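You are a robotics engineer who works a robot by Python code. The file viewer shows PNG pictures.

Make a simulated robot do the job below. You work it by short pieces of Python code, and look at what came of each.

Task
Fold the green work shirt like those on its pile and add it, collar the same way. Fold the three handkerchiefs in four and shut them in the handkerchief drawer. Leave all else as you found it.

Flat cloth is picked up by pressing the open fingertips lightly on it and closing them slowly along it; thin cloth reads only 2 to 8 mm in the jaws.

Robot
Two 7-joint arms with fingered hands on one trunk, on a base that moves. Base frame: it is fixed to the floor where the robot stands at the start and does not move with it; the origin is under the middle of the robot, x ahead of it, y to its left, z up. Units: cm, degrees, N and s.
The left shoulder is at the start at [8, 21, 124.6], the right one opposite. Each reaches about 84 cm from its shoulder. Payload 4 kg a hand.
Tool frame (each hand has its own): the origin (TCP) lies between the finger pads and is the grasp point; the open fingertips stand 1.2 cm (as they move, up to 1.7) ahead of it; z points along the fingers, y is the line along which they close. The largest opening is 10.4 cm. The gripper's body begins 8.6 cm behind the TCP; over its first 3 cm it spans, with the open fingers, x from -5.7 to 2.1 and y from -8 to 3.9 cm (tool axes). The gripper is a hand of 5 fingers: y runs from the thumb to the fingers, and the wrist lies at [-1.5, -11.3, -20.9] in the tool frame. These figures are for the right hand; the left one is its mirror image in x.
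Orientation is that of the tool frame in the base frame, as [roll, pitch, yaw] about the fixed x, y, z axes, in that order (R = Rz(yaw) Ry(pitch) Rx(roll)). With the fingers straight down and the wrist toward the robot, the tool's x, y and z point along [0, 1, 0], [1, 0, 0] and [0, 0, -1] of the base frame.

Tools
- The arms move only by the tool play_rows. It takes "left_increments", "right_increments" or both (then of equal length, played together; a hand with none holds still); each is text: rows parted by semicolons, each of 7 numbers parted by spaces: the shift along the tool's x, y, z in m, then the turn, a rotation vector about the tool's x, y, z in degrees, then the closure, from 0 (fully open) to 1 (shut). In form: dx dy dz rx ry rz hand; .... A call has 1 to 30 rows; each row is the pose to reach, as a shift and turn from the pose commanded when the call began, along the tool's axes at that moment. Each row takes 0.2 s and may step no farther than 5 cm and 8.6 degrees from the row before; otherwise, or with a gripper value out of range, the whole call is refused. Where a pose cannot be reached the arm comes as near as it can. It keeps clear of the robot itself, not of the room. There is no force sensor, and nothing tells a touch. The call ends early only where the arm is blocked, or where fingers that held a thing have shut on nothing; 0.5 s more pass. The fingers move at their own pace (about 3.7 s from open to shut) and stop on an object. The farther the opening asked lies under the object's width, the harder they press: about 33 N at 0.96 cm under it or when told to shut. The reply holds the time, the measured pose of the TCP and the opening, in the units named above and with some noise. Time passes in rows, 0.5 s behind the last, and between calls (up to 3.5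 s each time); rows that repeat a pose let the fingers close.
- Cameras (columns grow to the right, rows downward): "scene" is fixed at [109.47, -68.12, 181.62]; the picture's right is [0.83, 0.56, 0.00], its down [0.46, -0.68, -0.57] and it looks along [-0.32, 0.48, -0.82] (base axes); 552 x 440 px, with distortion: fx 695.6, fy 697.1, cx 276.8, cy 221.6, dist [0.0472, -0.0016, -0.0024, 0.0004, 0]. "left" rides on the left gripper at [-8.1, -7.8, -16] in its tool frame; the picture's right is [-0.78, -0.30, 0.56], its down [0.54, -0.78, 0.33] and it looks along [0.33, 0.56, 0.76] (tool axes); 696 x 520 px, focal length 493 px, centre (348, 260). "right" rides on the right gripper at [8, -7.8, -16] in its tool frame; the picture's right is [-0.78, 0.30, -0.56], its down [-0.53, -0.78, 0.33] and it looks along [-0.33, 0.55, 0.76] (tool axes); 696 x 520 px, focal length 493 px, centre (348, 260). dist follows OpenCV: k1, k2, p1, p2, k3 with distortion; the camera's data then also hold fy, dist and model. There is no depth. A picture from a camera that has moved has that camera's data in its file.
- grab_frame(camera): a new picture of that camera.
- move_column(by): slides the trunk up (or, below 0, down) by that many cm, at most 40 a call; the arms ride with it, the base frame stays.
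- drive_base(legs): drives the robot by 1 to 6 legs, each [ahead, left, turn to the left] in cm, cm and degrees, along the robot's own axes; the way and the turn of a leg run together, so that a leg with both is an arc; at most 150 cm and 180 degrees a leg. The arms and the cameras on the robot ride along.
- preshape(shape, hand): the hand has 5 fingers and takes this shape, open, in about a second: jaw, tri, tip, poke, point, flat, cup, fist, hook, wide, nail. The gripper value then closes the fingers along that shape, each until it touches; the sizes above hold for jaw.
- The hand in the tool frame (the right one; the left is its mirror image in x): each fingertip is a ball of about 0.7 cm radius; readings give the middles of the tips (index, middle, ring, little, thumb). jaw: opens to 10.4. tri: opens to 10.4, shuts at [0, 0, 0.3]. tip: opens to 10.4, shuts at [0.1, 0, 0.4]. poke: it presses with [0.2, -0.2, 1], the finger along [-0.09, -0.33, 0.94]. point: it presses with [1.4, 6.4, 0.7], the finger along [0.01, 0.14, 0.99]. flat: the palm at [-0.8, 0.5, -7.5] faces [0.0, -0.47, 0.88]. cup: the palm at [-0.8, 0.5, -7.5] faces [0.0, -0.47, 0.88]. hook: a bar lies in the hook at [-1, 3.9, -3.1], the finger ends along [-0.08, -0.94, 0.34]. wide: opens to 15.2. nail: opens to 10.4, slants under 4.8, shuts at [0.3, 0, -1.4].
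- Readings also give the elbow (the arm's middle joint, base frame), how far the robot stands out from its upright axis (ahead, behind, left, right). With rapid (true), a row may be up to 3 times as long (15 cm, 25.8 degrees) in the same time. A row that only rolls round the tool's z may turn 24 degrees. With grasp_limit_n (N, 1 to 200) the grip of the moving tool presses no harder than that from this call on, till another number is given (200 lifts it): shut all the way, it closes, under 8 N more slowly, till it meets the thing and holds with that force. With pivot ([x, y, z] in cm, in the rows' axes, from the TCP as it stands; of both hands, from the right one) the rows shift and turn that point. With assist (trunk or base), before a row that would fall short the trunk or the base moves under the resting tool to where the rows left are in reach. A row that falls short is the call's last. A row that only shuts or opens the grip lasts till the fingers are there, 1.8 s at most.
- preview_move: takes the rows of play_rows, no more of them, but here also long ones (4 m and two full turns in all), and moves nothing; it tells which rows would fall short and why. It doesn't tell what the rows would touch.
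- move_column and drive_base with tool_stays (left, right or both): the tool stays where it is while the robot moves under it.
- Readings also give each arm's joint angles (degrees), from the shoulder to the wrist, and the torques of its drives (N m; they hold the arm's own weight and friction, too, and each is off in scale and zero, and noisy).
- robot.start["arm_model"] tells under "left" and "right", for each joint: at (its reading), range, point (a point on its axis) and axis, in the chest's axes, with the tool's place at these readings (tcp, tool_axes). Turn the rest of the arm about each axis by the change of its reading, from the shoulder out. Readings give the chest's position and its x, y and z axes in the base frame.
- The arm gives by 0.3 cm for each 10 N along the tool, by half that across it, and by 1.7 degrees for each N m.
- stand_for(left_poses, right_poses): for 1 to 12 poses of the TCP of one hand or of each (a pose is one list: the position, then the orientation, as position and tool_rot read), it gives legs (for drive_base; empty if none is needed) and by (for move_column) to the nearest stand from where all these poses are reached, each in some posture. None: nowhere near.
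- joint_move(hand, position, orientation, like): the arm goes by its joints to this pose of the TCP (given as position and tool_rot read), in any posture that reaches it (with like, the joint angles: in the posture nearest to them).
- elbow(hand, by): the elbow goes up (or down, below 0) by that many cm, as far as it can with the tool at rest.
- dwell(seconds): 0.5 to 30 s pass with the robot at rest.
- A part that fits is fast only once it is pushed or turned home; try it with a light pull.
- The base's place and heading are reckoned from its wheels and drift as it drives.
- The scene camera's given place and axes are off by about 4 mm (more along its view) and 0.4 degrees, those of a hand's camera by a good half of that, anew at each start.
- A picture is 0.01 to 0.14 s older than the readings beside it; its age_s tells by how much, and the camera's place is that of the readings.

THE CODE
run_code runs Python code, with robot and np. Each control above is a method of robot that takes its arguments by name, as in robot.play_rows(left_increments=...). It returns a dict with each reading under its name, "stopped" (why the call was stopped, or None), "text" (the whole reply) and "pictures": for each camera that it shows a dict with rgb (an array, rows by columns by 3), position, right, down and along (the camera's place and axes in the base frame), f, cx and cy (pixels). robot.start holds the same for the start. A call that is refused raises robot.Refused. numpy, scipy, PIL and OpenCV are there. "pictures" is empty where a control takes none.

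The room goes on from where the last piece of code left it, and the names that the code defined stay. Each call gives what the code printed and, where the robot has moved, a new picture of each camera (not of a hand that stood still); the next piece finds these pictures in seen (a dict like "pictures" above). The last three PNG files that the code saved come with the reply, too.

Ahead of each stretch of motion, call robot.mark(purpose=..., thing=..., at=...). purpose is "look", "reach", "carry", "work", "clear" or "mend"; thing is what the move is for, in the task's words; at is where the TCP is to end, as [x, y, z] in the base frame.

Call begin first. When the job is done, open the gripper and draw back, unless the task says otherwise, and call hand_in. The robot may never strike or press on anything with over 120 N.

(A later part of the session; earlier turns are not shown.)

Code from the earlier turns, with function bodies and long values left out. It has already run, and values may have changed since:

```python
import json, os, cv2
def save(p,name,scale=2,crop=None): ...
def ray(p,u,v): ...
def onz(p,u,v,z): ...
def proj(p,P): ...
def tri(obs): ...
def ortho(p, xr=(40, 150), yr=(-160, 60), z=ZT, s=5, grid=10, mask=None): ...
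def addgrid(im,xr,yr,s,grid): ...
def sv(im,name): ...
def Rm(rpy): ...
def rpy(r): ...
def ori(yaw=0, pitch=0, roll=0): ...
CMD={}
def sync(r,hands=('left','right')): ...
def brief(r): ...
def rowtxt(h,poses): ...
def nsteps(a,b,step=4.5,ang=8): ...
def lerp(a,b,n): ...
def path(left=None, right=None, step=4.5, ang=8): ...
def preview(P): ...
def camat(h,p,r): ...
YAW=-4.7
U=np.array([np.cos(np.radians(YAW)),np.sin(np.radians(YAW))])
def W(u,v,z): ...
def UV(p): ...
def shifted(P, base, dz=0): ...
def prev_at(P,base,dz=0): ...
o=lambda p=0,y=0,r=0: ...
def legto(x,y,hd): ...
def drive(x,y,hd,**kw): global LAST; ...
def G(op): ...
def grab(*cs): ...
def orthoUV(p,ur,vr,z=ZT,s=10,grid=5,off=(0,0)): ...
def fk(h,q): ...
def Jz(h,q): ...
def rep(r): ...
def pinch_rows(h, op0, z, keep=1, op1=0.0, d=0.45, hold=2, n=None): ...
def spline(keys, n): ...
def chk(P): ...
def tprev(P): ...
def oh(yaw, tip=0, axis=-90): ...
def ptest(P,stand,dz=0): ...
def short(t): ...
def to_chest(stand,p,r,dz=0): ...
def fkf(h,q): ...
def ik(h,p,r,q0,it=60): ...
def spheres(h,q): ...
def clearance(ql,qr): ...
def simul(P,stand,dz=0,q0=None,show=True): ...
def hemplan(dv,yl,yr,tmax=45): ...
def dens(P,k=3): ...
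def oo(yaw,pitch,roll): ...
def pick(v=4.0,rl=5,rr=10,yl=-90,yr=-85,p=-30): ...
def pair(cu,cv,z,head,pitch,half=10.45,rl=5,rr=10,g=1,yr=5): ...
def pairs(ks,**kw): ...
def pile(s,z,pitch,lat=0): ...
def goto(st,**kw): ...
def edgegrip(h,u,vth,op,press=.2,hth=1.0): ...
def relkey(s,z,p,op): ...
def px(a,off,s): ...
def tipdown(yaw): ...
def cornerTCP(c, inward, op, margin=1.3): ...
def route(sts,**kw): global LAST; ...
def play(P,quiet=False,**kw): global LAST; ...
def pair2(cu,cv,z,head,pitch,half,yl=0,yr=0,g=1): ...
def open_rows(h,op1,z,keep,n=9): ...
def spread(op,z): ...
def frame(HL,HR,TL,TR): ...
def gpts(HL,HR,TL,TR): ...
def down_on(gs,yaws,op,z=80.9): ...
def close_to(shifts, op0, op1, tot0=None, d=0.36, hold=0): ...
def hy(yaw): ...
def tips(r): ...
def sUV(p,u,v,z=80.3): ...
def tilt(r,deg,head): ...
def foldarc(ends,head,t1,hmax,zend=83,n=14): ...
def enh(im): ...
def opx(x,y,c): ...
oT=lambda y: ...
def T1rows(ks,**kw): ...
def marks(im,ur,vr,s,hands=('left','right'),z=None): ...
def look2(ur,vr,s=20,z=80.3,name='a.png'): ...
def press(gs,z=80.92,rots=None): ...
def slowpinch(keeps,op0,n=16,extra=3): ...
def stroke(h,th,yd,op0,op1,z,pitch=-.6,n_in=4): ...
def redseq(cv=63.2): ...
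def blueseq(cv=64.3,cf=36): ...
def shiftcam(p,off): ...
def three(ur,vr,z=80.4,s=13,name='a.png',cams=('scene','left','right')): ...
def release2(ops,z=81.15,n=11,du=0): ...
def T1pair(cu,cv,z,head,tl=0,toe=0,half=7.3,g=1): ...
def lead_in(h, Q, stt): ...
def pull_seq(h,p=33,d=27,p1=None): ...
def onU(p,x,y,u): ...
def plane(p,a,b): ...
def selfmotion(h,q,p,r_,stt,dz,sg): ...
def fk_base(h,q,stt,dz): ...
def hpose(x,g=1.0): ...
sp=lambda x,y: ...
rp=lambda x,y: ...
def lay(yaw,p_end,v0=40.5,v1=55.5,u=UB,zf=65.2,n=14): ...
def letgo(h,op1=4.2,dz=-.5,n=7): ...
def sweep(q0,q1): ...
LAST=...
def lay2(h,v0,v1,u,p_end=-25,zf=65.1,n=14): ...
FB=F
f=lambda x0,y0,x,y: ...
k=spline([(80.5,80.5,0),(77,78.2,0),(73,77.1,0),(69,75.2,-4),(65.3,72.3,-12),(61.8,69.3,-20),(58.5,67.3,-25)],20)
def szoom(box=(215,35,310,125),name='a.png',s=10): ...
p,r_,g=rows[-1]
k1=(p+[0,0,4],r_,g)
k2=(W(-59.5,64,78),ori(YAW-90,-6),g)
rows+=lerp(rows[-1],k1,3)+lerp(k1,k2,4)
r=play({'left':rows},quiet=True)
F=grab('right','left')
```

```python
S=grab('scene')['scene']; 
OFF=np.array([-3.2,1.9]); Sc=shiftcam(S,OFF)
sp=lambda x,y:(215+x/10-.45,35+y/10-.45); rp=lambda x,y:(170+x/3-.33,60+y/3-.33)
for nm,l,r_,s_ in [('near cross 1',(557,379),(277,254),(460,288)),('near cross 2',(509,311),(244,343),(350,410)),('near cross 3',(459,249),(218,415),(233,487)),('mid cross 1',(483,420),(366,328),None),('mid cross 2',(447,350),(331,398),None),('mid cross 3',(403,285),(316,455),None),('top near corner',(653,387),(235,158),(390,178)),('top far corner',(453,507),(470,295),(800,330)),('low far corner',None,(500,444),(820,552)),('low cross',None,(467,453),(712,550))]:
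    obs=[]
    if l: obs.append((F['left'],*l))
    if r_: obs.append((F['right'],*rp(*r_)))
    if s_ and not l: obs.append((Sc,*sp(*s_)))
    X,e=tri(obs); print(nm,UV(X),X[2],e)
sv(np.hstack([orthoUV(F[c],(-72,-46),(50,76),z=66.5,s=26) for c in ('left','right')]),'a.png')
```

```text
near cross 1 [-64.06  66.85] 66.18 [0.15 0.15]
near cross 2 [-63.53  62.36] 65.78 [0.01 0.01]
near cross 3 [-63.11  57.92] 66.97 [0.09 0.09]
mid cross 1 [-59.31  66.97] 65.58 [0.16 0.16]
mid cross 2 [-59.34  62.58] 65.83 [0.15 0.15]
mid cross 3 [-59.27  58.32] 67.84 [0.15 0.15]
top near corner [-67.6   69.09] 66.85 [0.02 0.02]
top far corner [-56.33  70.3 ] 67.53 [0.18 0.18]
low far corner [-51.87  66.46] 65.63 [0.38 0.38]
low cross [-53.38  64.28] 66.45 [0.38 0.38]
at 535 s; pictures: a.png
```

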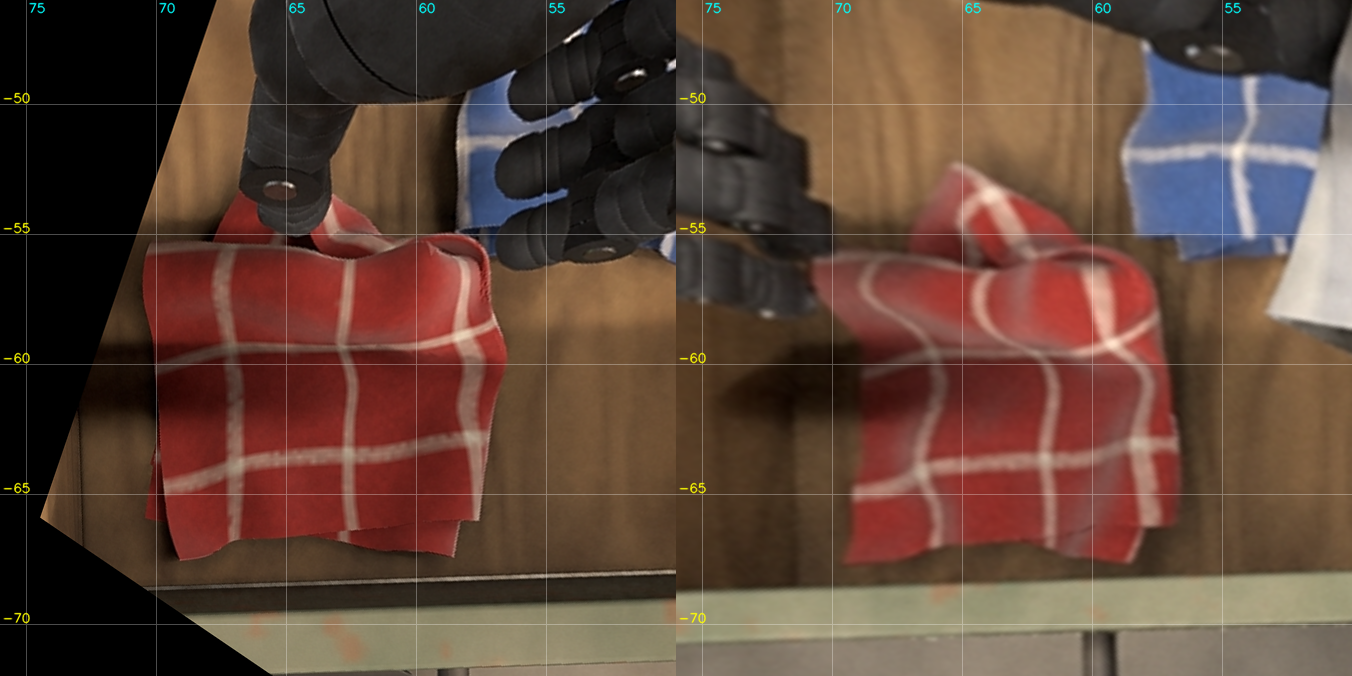

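```python
robot.mark(purpose='work',thing='red handkerchief, straighten the lower corner',at=W(-54.2,69.5,66.7).round(1).tolist())
oS=ori(YAW-90,-22); g=G(0.9)
rows=path(left=[(W(-54.5,66,73),ori(YAW-90,-18),G(1.5)),(W(-53.3,66.2,69),oS,g)],step=1.8)['left']
rows+=[(W(-53.3,66.2,z),oS,g) for z in (67.8,67.0,66.6)]
rows+=[(W(-53.3-.9*t,66.2+3.3*t,66.6),oS,g) for t in np.linspace(0,1,7)[1:]]
rows+=[(W(-54.2+du,69.5-dv,z),oS,g) for du,dv,z in ((0,0,66.6),(.2,0,67.6),(.6,.3,69.5),(.6,1.2,72))]
rows+=lerp(rows[-1],(W(-57,65,79),ori(YAW-90,-6),G(3)),4)
chk({'left':rows}); assert tprev({'left':rows}); r=play({'left':rows},quiet=True); tips(r)
szoom(); F=grab('right','left'); save(F['right'],'b.png',3,(170,60,420,300))
```

```text
left max step 2.66 max turn 4.0 min z 66.6
l op 3.12 z 78.97 i [2.18, 0.4] m [2.2, 0.41] t [-2.25, 0.26] | r op 0.54 z 96.97 i [0.89, 0.38] m [0.85, 0.31] t [-0.54, 0.18]
at 541 s; pictures: scene, left, a.png, b.png
```

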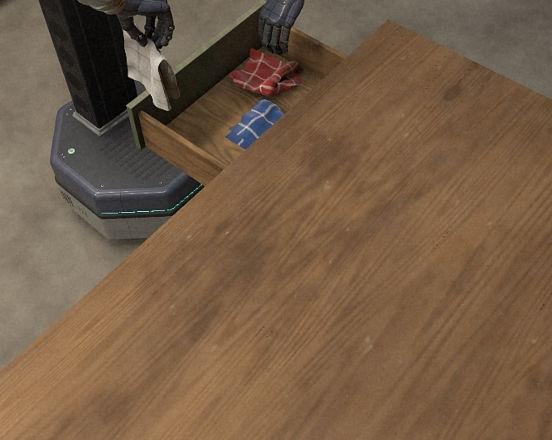

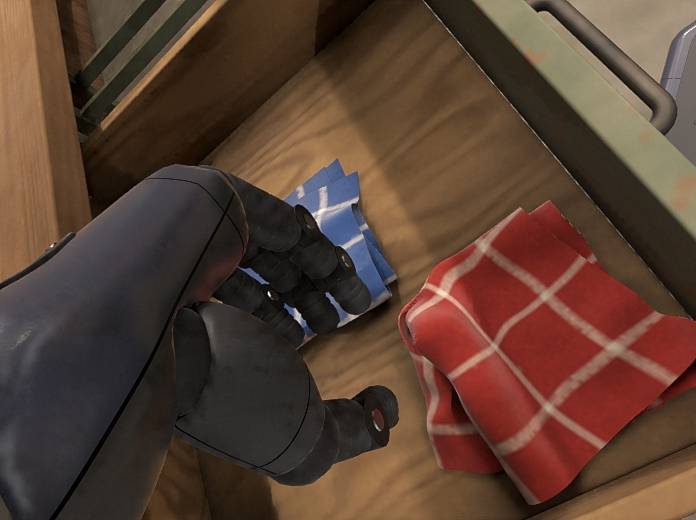

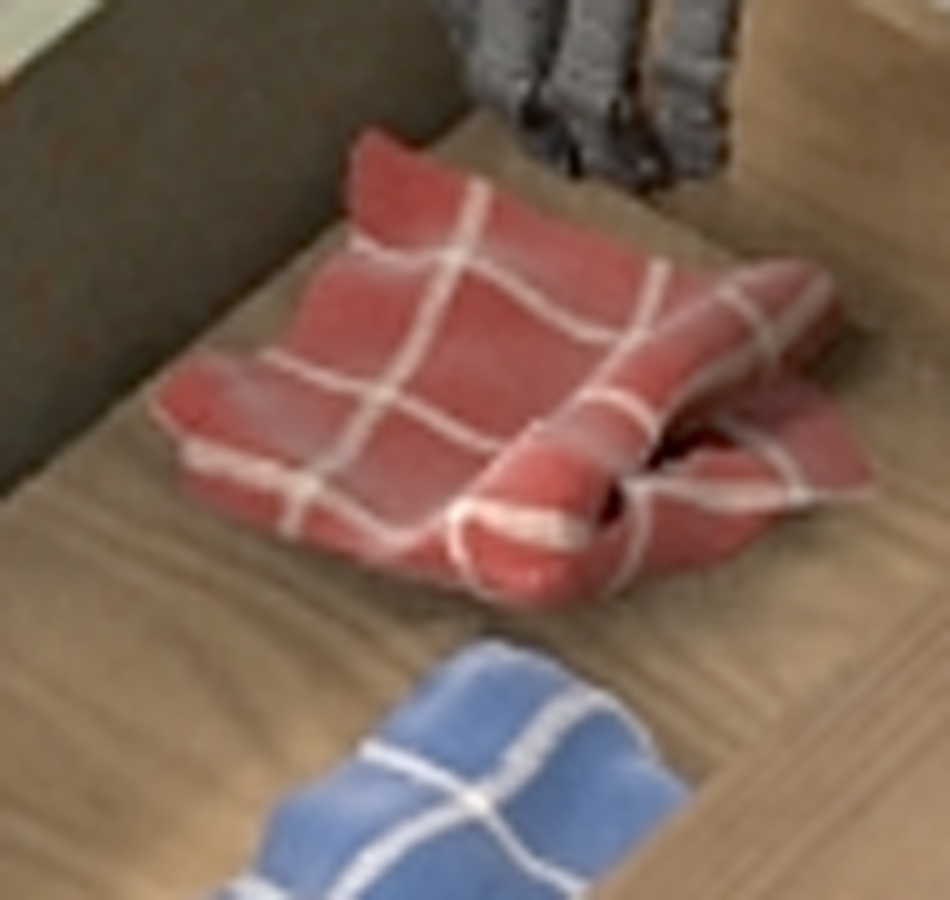

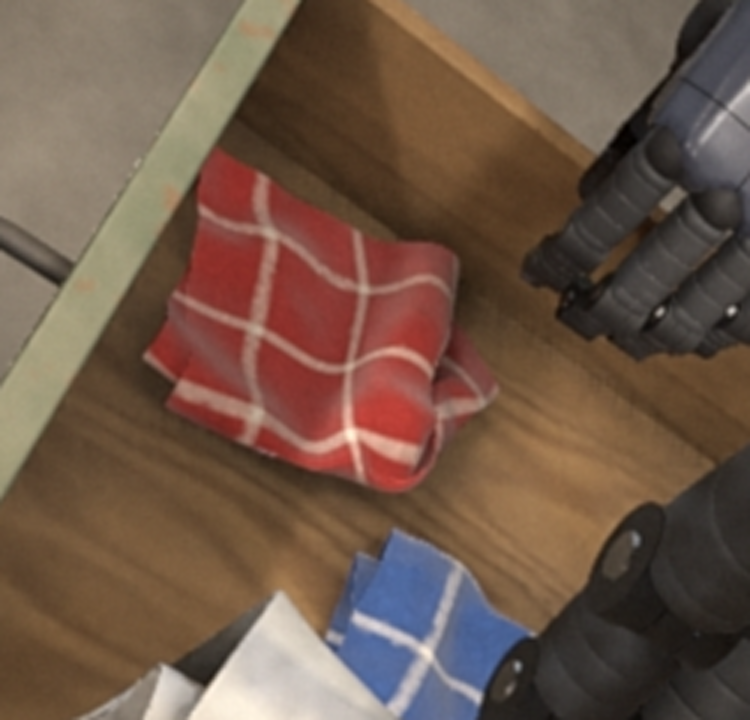

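```python
sv(np.hstack([orthoUV(F[c],(-72,-46),(50,76),z=66.5,s=26) for c in ('left','right')]),'a.png')
for nm,l,r_ in [('mid cross 1',(546,405),(363,290)),('mid cross 2',(496,346),(349,367)),('mid cross 3',(443,294),(351,436)),('top far corner',(530,505),(458,258)),('low far corner',(441,468),(498,392)),('tube at line 2',(450,378),(434,375))]:
    X,e=tri([(F['left'],*l),(F['right'],*rp(*r_))]); print(nm,UV(X),X[2],e)
UW=-61.0
kin=spline([(33.2,97,0),(28.5,92,0),(25.8,86,0),(25.8,80.5,0)],7)
kw=spline([(25.8,80.5,0),(29.2,78.2,0),(33.2,77.1,0),(37.2,75.2,-4),(41,72.3,-12),(44.8,69.3,-20),(48.5,67.3,-25)],20)
RW=[(W(UW,v,z),ori(YAW+90,p),1.0) for v,z,p in list(kin)+list(kw)]
LW=lerp(tuple(CMD['left']),(W(-57,74,88),ori(YAW-90,0),G(3)),7)
print(tprev({'right':RW,'left':LW+[LW[-1]]*20}))
```

```text
mid cross 1 [-60.17  68.62] 65.55 [0.14 0.14]
mid cross 2 [-59.31  64.54] 65.73 [0.08 0.08]
mid cross 3 [-58.29  60.54] 67.15 [0.09 0.09]
top far corner [-57.17  72.68] 66.54 [0.26 0.26]
low far corner [-52.56  69.2 ] 64.77 [0.1 0.1]
tube at line 2 [-56.41  65.29] 67.57 [0.06 0.06]
True
at 541 s; pictures: scene, a.png
```

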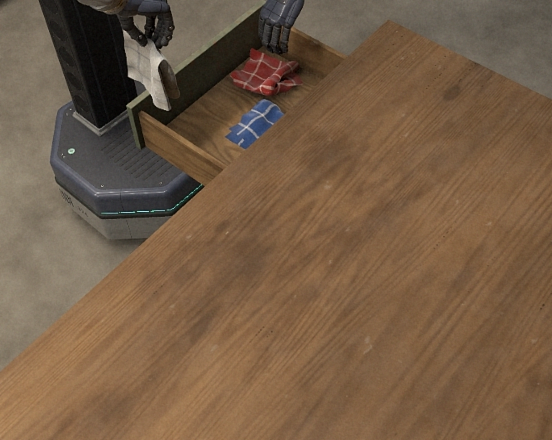

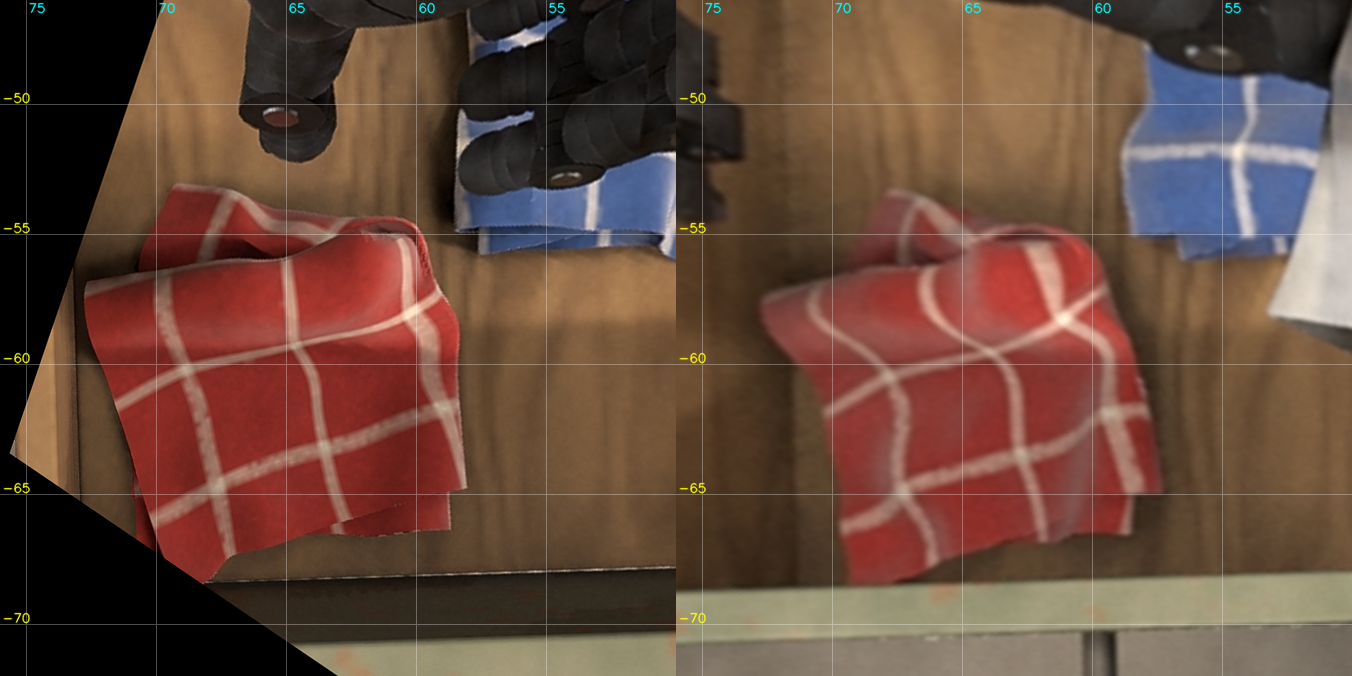

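```python
robot.mark(purpose='carry',thing='white handkerchief, into the drawer',at=W(UW,48.5,67.3).round(1).tolist())
r=play({'right':RW[:7],'left':LW},quiet=True); tips(r)
F=grab('left','right','scene'); sv(np.hstack([F['left']['rgb'],F['right']['rgb']]),'a.png')
```

```text
l op 3.12 z 87.96 i [2.18, 0.4] m [2.2, 0.41] t [-2.25, 0.26] | r op 0.54 z 80.48 i [0.89, 0.38] m [0.85, 0.31] t [-0.54, 0.18]
at 544 s; pictures: scene, right, left, a.png
```

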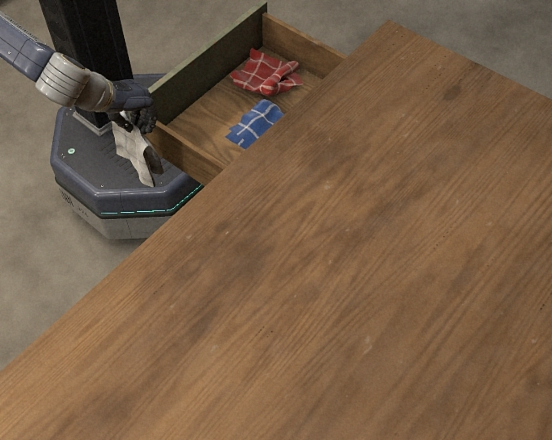

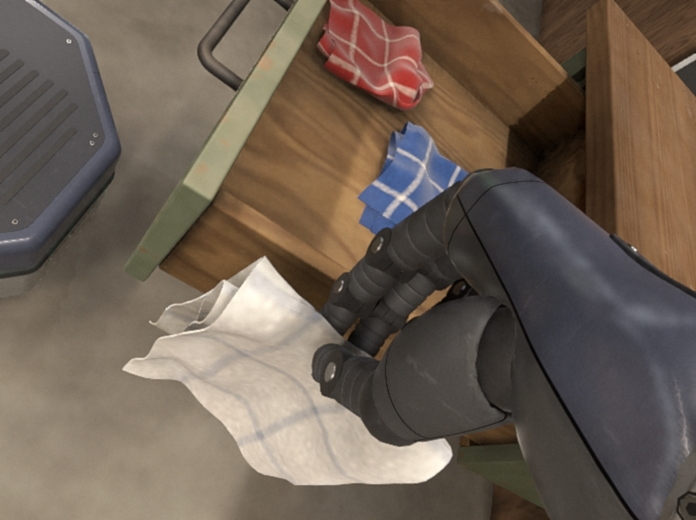

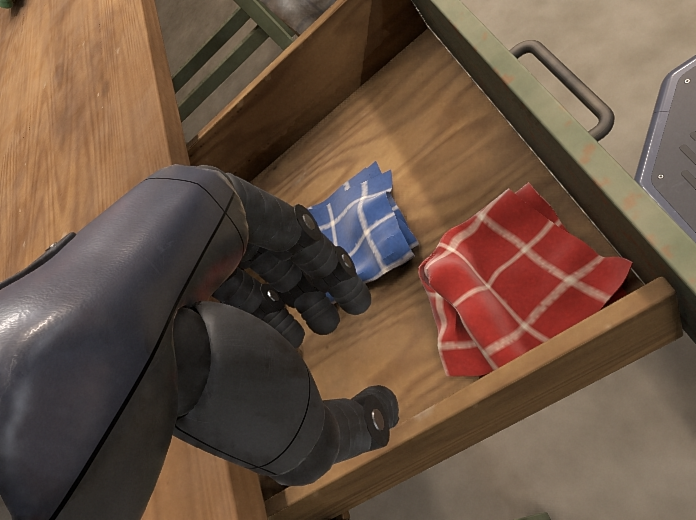

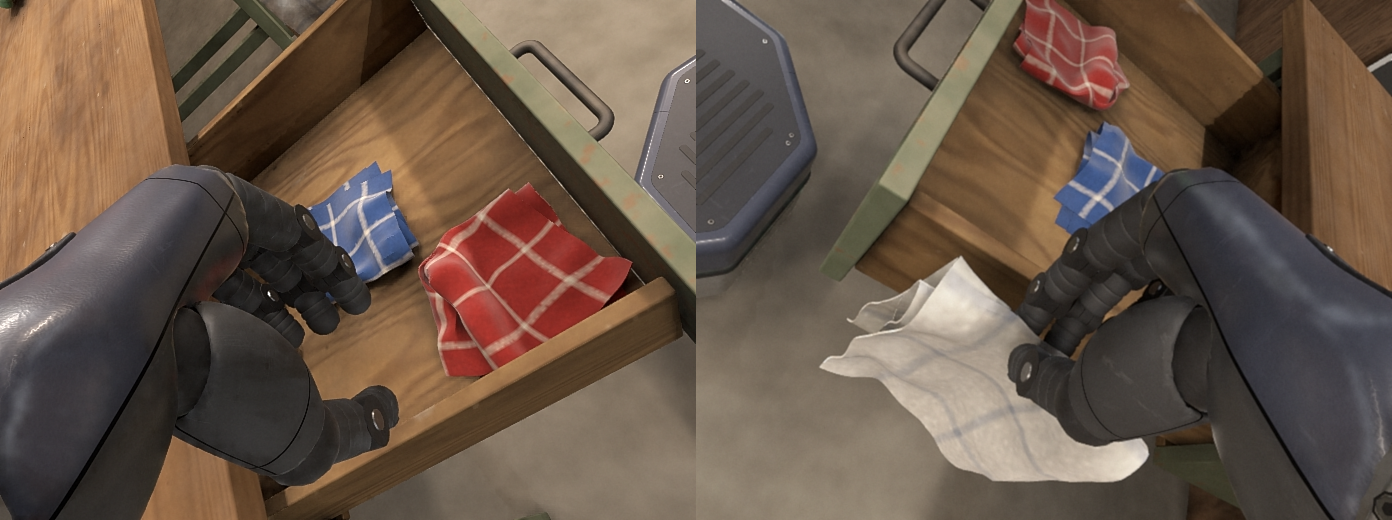

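```python
kw=spline([(-61,25.8,80.5,0),(-60.6,29.2,78.2,0),(-60.4,33.2,77.1,0),(-60.5,37.2,75.2,-4),(-60.7,41,72.3,-12),(-60.9,44.6,69.3,-20),(-61,48,67.2,-25)],20)
rows=[(W(u,v,z),ori(YAW+90,p),1.0) for u,v,z,p in kw]
assert tprev({'right':rows}); r=play({'right':rows},quiet=True); tips(r)
szoom((160,60,290,175),s=8); F=grab('left'); save(F['left'],'b.png',3,(260,20,560,300))
```

```text
l op 3.12 z 87.94 i [2.18, 0.4] m [2.2, 0.41] t [-2.25, 0.26] | r op 0.54 z 67.13 i [0.89, 0.38] m [0.85, 0.31] t [-0.55, 0.13]
at 550 s; pictures: scene, right, a.png, b.png
```

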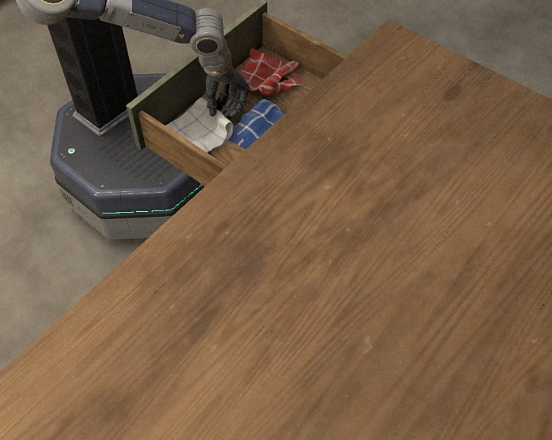

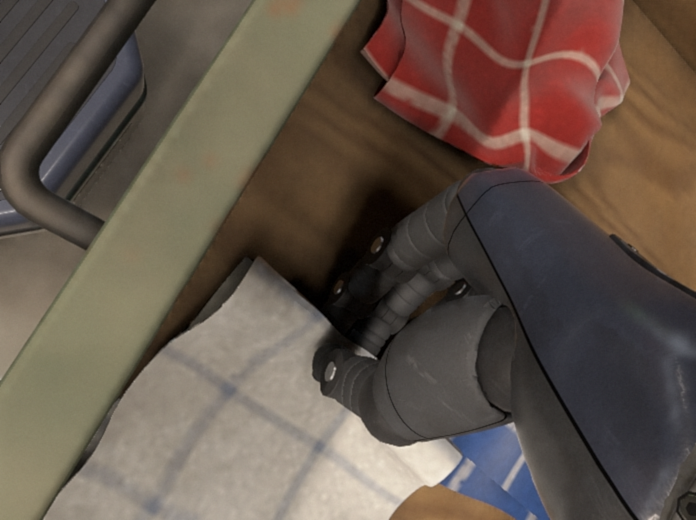

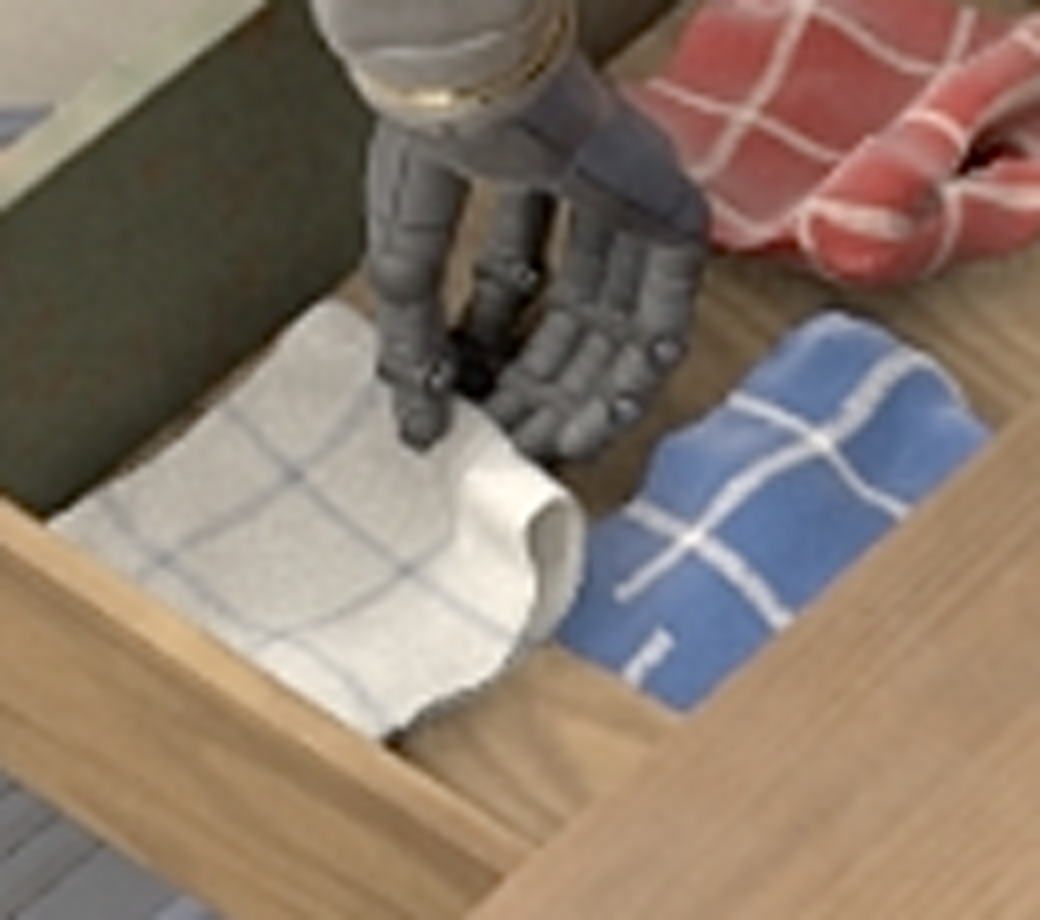

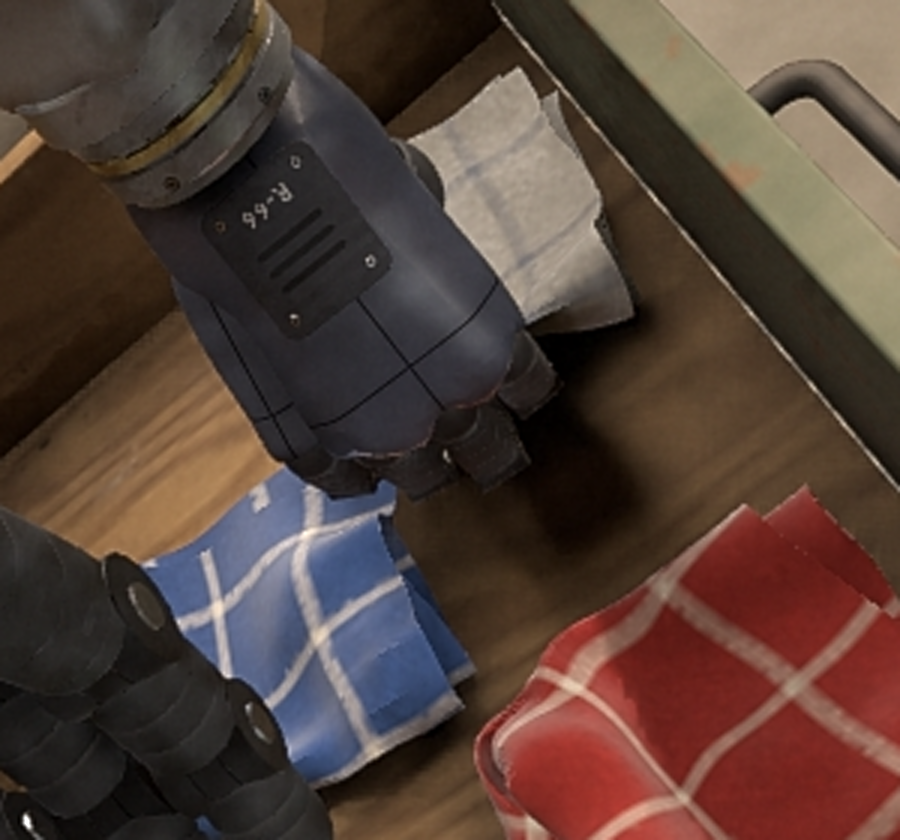

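```python
robot.mark(purpose='clear',thing='white handkerchief',at=W(-62,42,82).round(1).tolist())
rows=letgo('right',dz=-.2); p,r_,g=rows[-1]
k1=(p+[0,0,4],r_,g); k2=(W(-62,43,81),ori(YAW+88,-4),g)
rows+=lerp(rows[-1],k1,3)+lerp(k1,k2,5)
assert tprev({'right':rows}); r=play({'right':rows},quiet=True); tips(r)
szoom((150,30,320,175),s=7); F=grab('left','right')
sv(np.hstack([orthoUV(F[c],(-72,-40),(30,76),z=66.2,s=15) for c in ('left','right')]),'b.png')
```

```text
l op 3.12 z 87.97 i [2.18, 0.4] m [2.2, 0.41] t [-2.25, 0.26] | r op 4.08 z 81.04 i [2.82, 0.35] m [2.81, 0.44] t [-2.93, 0.35]
at 553 s; pictures: scene, right, a.png, b.png
```

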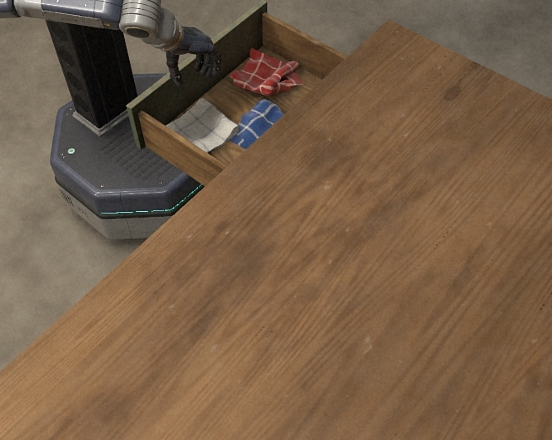

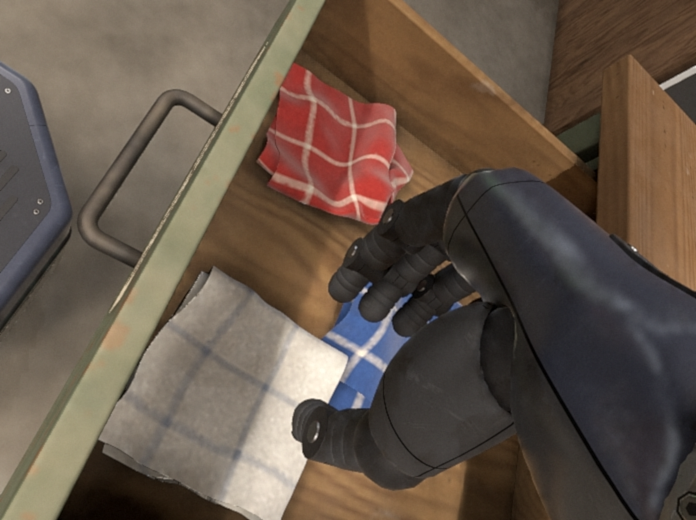

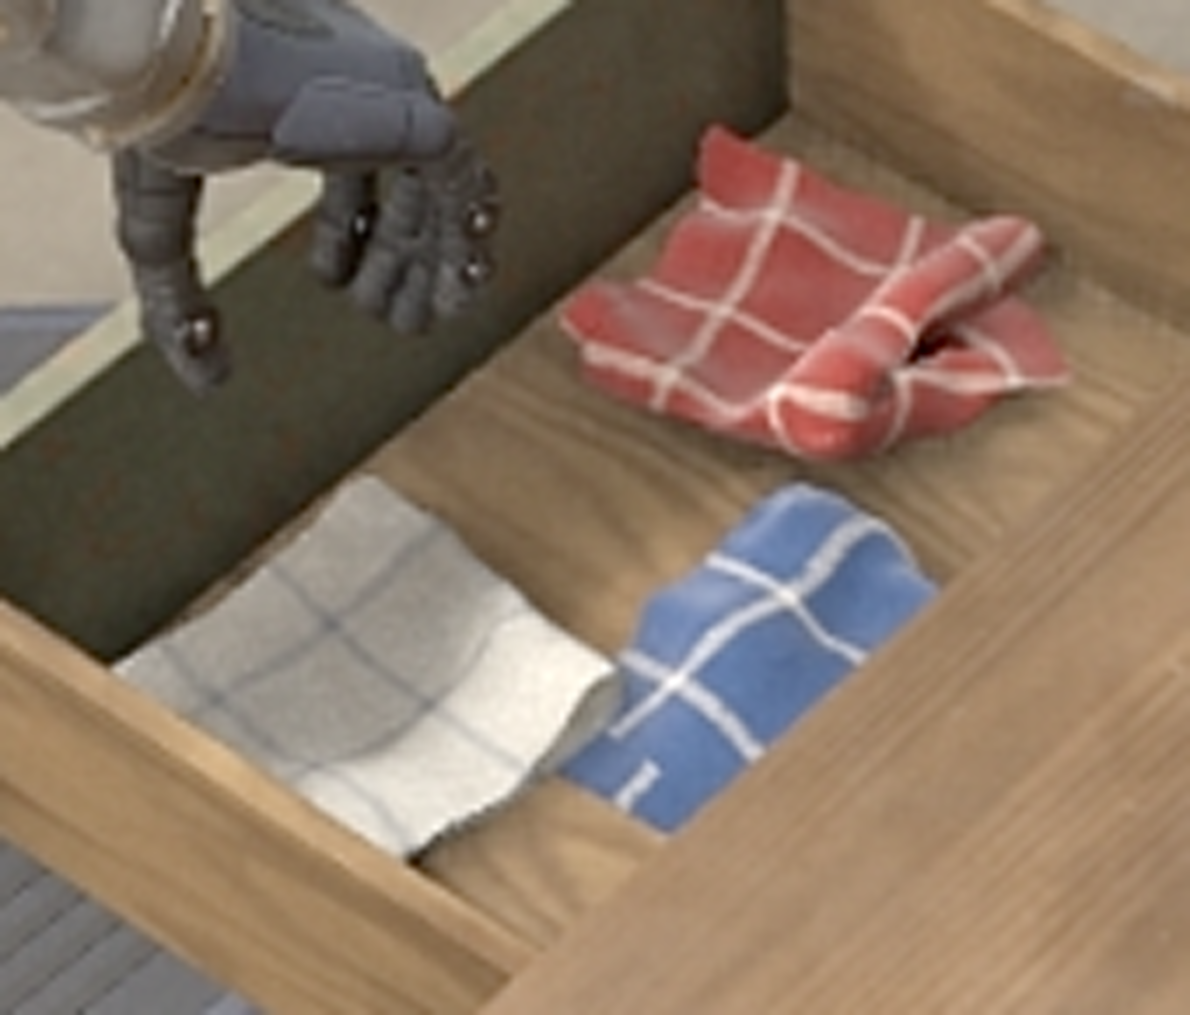

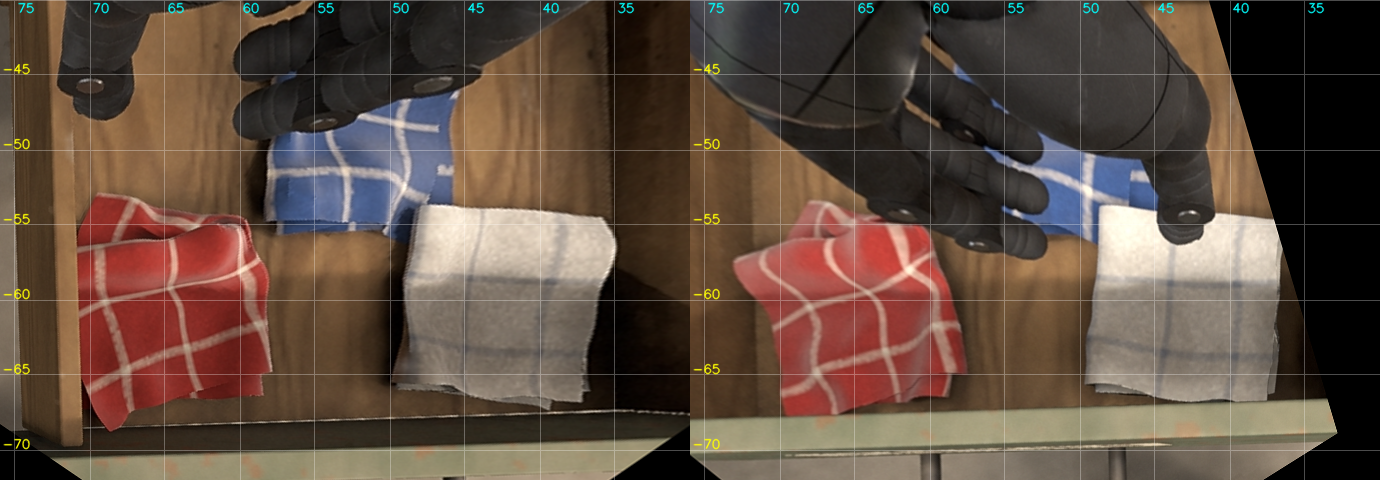

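```python
robot.mark(purpose='work',thing='red handkerchief, smooth the far edge',at=W(-54.5,65,66.2).round(1).tolist())
oS=ori(YAW-95,-0.3); yv=hy(-95); base=np.array([-54.57,63.54])
fS=lambda op,z:(W(*(base-yv*(op-3.9)/2),z),oS,G(op))
rows=path(left=[(W(-55.5,66,78),ori(YAW-93,0),G(3.7)),fS(3.9,70.5)],step=3)['left']
rows+=[fS(3.9,z) for z in (69,67.7,66.7,66.1)]+[fS(op,66.1) for op in np.linspace(3.9,6.7,8)[1:]]+[fS(6.7,z) for z in (66.1,66.8,68.2,71)]
rows+=lerp(rows[-1],(W(-57,66,80),ori(YAW-90,-4),G(5)),4)
chk({'left':rows}); assert tprev({'left':rows})
qr=np.array(LAST['right_joint angles'],float); st=(*UV(LAST['robot x, y, heading']),LAST['robot x, y, heading'][2]-YAW)
print(min(c[0] for e,c in simul({'left':rows[::2]},st,show=False)))
r=play({'left':rows},quiet=True); tips(r)
szoom(); F=grab('left','right')
sv(np.hstack([orthoUV(F[c],(-72,-46),(50,76),z=66.5,s=26) for c in ('left','right')]),'b.png')
```

```text
left max step 2.8 max turn 1.55 min z 66.1
11.8
l op 5.01 z 79.92 i [3.13, 0.36] m [3.2, 0.39] t [-3.18, 0.31] | r op 4.08 z 80.95 i [2.82, 0.35] m [2.81, 0.44] t [-2.93, 0.35]
at 559 s; pictures: scene, left, a.png, b.png
```

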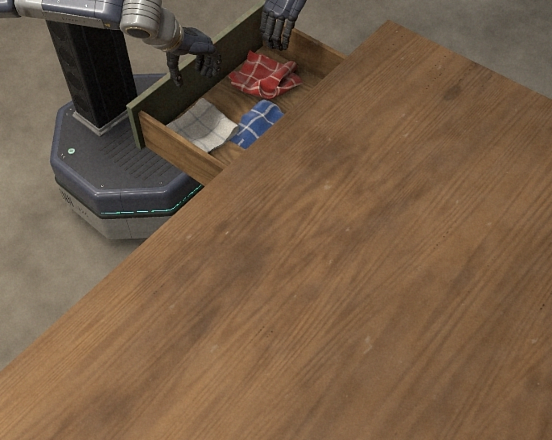

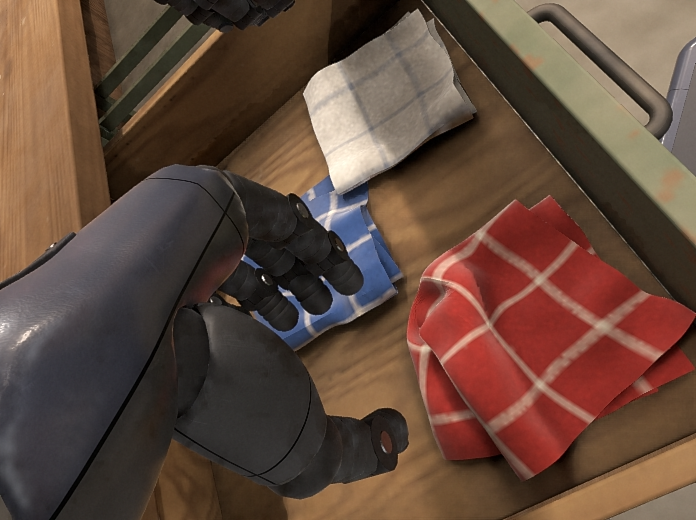

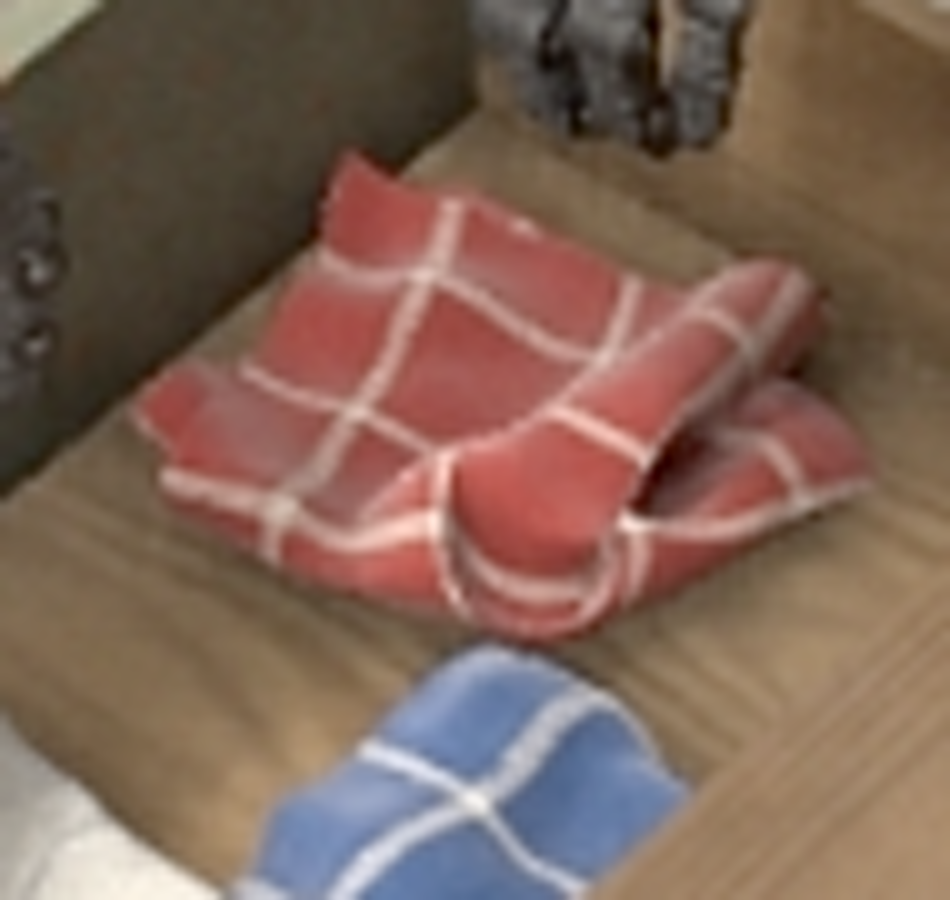

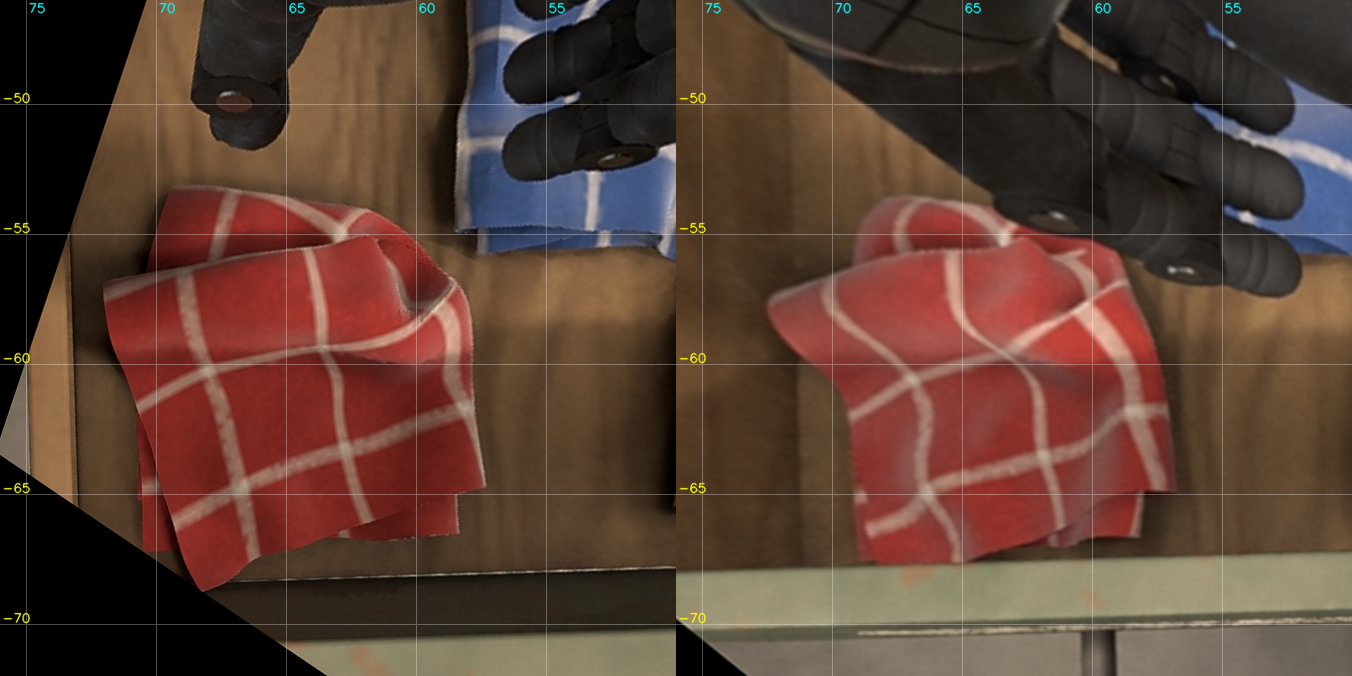

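```python
F=grab('left','right')
print('bench edge',[tuple(UV(onz(F['left'],*p,80.05))) for p in [(78,10),(95,100),(107,190)]],[tuple(UV(onz(F['right'],*p,80.05))) for p in [(630,57),(636,150)]])
sv(np.hstack([orthoUV(F[c],(-76,-36),(28,88),z=z,s=11) for c,z in (('left',80.05),('right',80.05))]),'a.png')
sv(np.hstack([orthoUV(F[c],(-76,-60),(28,78),z=76.35,s=14,grid=2) for c in ('left','right')]),'b.png')
HP=[((0.6,.7,.4),.7),((-1.1,.7,.4),.7),((-2.7,.8,0),.7),((-4.2,1,-1.2),.7),((0,-.8,.3),.7)]+[((x,3.6,-3.2-d),1.) for x,d in((1,0),(-1.1,0),(-3,.3),(-4.7,1.2))]+[((x,3,-7.8),1.3) for x in(1.1,-1.1,-3,-4.7)]+[((x,y,z),0) for x in(-5.8,2.4) for y,z in((3.9,-8.6),(3.9,-11.6),(-8,-11.6))]
def ext(R_):
    Q=np.array([R_.apply(p) for p,_ in HP]); rad=np.array([r for _,r in HP]); f=Q[:,:2]@U+rad
    return f.round(1),(Q[:,2]+rad).round(1)
for yaw,t in ((45,40),(30,40),(20,40),(45,50),(60,45)):
    R_=tilt(ori(YAW+yaw,0),t,0); f,h=ext(R_); print(yaw,t,'lead',f.max(),f.argmax(),'tips',f[:5],'high parts',max(f[h>6.5]))
    for dz in (0,):
        c=tuple(CMD['right']); u0=-69.6-f.max()
        Q={'right':lerp(c,(W(-73,42,84),tilt(ori(YAW+(yaw+88)/2,0),t/2,0),1),4)+[(W(u0-3,43,78),R_,1),(W(u0-2,43.5,70),R_,1)]+[(W(u0+x,43.5,70),R_,1) for x in np.linspace(0,32,9)]}
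        print('   ',short(ptest(dens(Q,2),st,dz)))
```

```text
bench edge [(np.float64(-43.11), np.float64(24.3)), (np.float64(-43.92), np.float64(37.84)), (np.float64(-44.03), np.float64(47.3))] [(np.float64(-42.68), np.float64(82.97)), (np.float64(-41.36), np.float64(71.66))]
45 40 lead 2.7 3 tips [1.  1.9 2.6 2.7 0.5] high parts 2.7
    [('right hand', 'row 8, 9, 10, 11, 12, 13, 14, 15, 16, 17, 18', 'joint 1, 3 at its end (1 is at the shoulder)', 'short by 2.8 cm and 12.0')]
30 40 lead 2.4 8 tips [1.2 1.8 2.3 2.2 0.4] high parts 2.4
    [('right hand', 'row 8, 9, 10, 11, 12, 13, 14, 15, 16, 17, 18, 19, 20', 'joint 1, 3 at its end (1 is at the shoulder)', 'short by 3.4 cm and 18.0')]
20 40 lead 2.1 7 tips [1.3 1.7 2.  1.7 0.3] high parts 2.0
    [('right hand', 'row 7, 8, 9, 10, 11, 12, 13, 14, 15, 16, 17, 18, 19, 20', 'joint 1, 3 at its end (1 is at the shoulder)', 'short by 0.7 cm and 2.0')]
45 50 lead 2.3 2 tips [1.1 1.8 2.3 2.1 0.6] high parts 1.4
    [('right hand', 'row 7, 8, 9, 10, 11, 12, 13, 14, 15, 16, 17, 18, 19, 20', 'joint 1, 3 at its end (1 is at the shoulder)', 'short by 0.3 cm and 1.0')]
60 45 lead 2.8 3 tips [0.9 1.9 2.6 2.8 0.6] high parts 2.0
    [('right hand', 'row 8, 9, 10, 11, 12, 13, 14, 15, 16, 17, 18', 'joint 3 at its end (1 is at the shoulder)', 'short by 2.5 cm and 10.0')]
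at 559 s; pictures: scene, a.png, b.png
```

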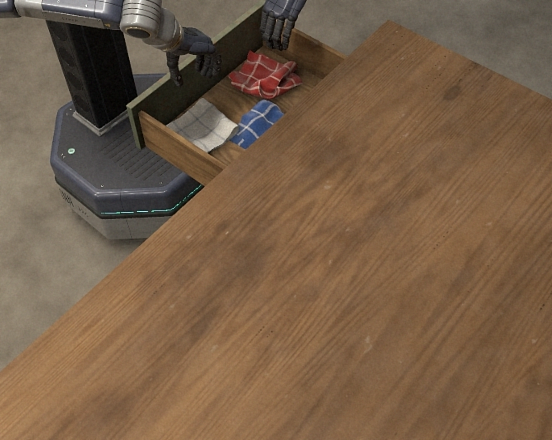

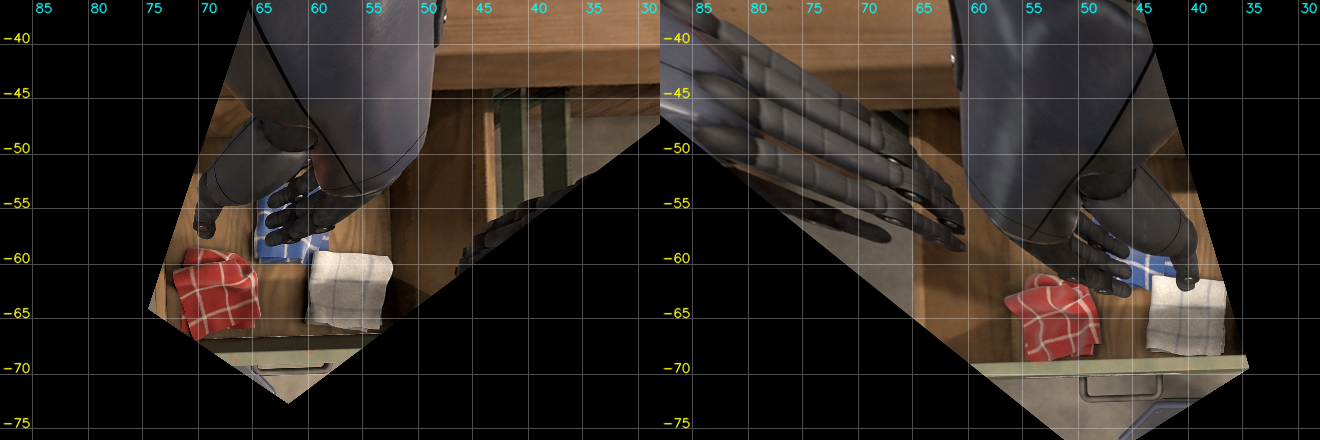

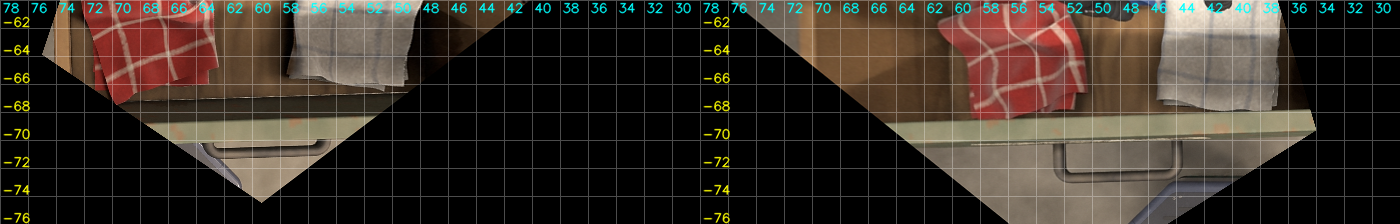

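```python
def pushrows(y0,t0,y1,t1,v,z0,z1,xs):
    out=[]
    for x in xs:
        s=float(np.clip(x/27,0,1)); R_=tilt(ori(YAW+y0+(y1-y0)*s,0),t0+(t1-t0)*s,0); f,h=ext(R_); z=z0+(z1-z0)*s
        lead=f[(h+z)<77.8].max()
        out.append((W(-69.7+x-lead,v,z),R_,G(.8)))
    return out
c=tuple(CMD['right'])
for y0,t0,y1,t1,v in ((30,10,25,45,41),(45,15,35,48,41),(45,5,35,48,38),(60,20,45,50,41),(20,0,20,45,38),(70,25,45,50,38)):
    pr_=pushrows(y0,t0,y1,t1,v,71,69.5,np.linspace(-2,32,12)); p0,R0,_=pr_[0]
    Q={'right':lerp(c,(np.r_[p0[:2],81],R0,G(.8)),6)+[(np.r_[p0[:2],76],R0,G(.8))]+pr_}
    print((y0,t0,y1,t1,v),short(ptest(Q,st,0)))
```

```text
(30, 10, 25, 45, 41) [('right hand', 'row 5, 6, 7, 8, 9, 10, 11, 12', 'joint 1, 3 at its end (1 is at the shoulder)', 'short by 1.2 cm and 4.0')]
(45, 15, 35, 48, 41) [('right hand', 'row 5, 6, 7, 8, 9, 10, 11, 12', 'joint 1, 3 at its end (1 is at the shoulder)', 'short by 0.3 cm and 1.0')]
(45, 5, 35, 48, 38) [('right hand', 'row 6, 7, 8, 9, 10', 'joint 1, 3 at its end (1 is at the shoulder)', 'short by 1.6 cm and 4.0')]
(60, 20, 45, 50, 41) [('right hand', 'row 6, 7, 8, 9, 10', 'joint 1, 3 at its end (1 is at the shoulder)', 'short by 2.0 cm and 5.0')]
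(20, 0, 20, 45, 38) [('right hand', 'row 6, 7, 8, 9, 10, 11', 'joint 1, 3 at its end (1 is at the shoulder)', 'short by 2.7 cm and 11.0')]
(70, 25, 45, 50, 38) [('right hand', 'row 6, 7, 8, 9, 19', 'joint 1, 3 at its end (1 is at the shoulder)', 'short by 1.4 cm and 3.0')]
at 559 s; pictures: scene
```

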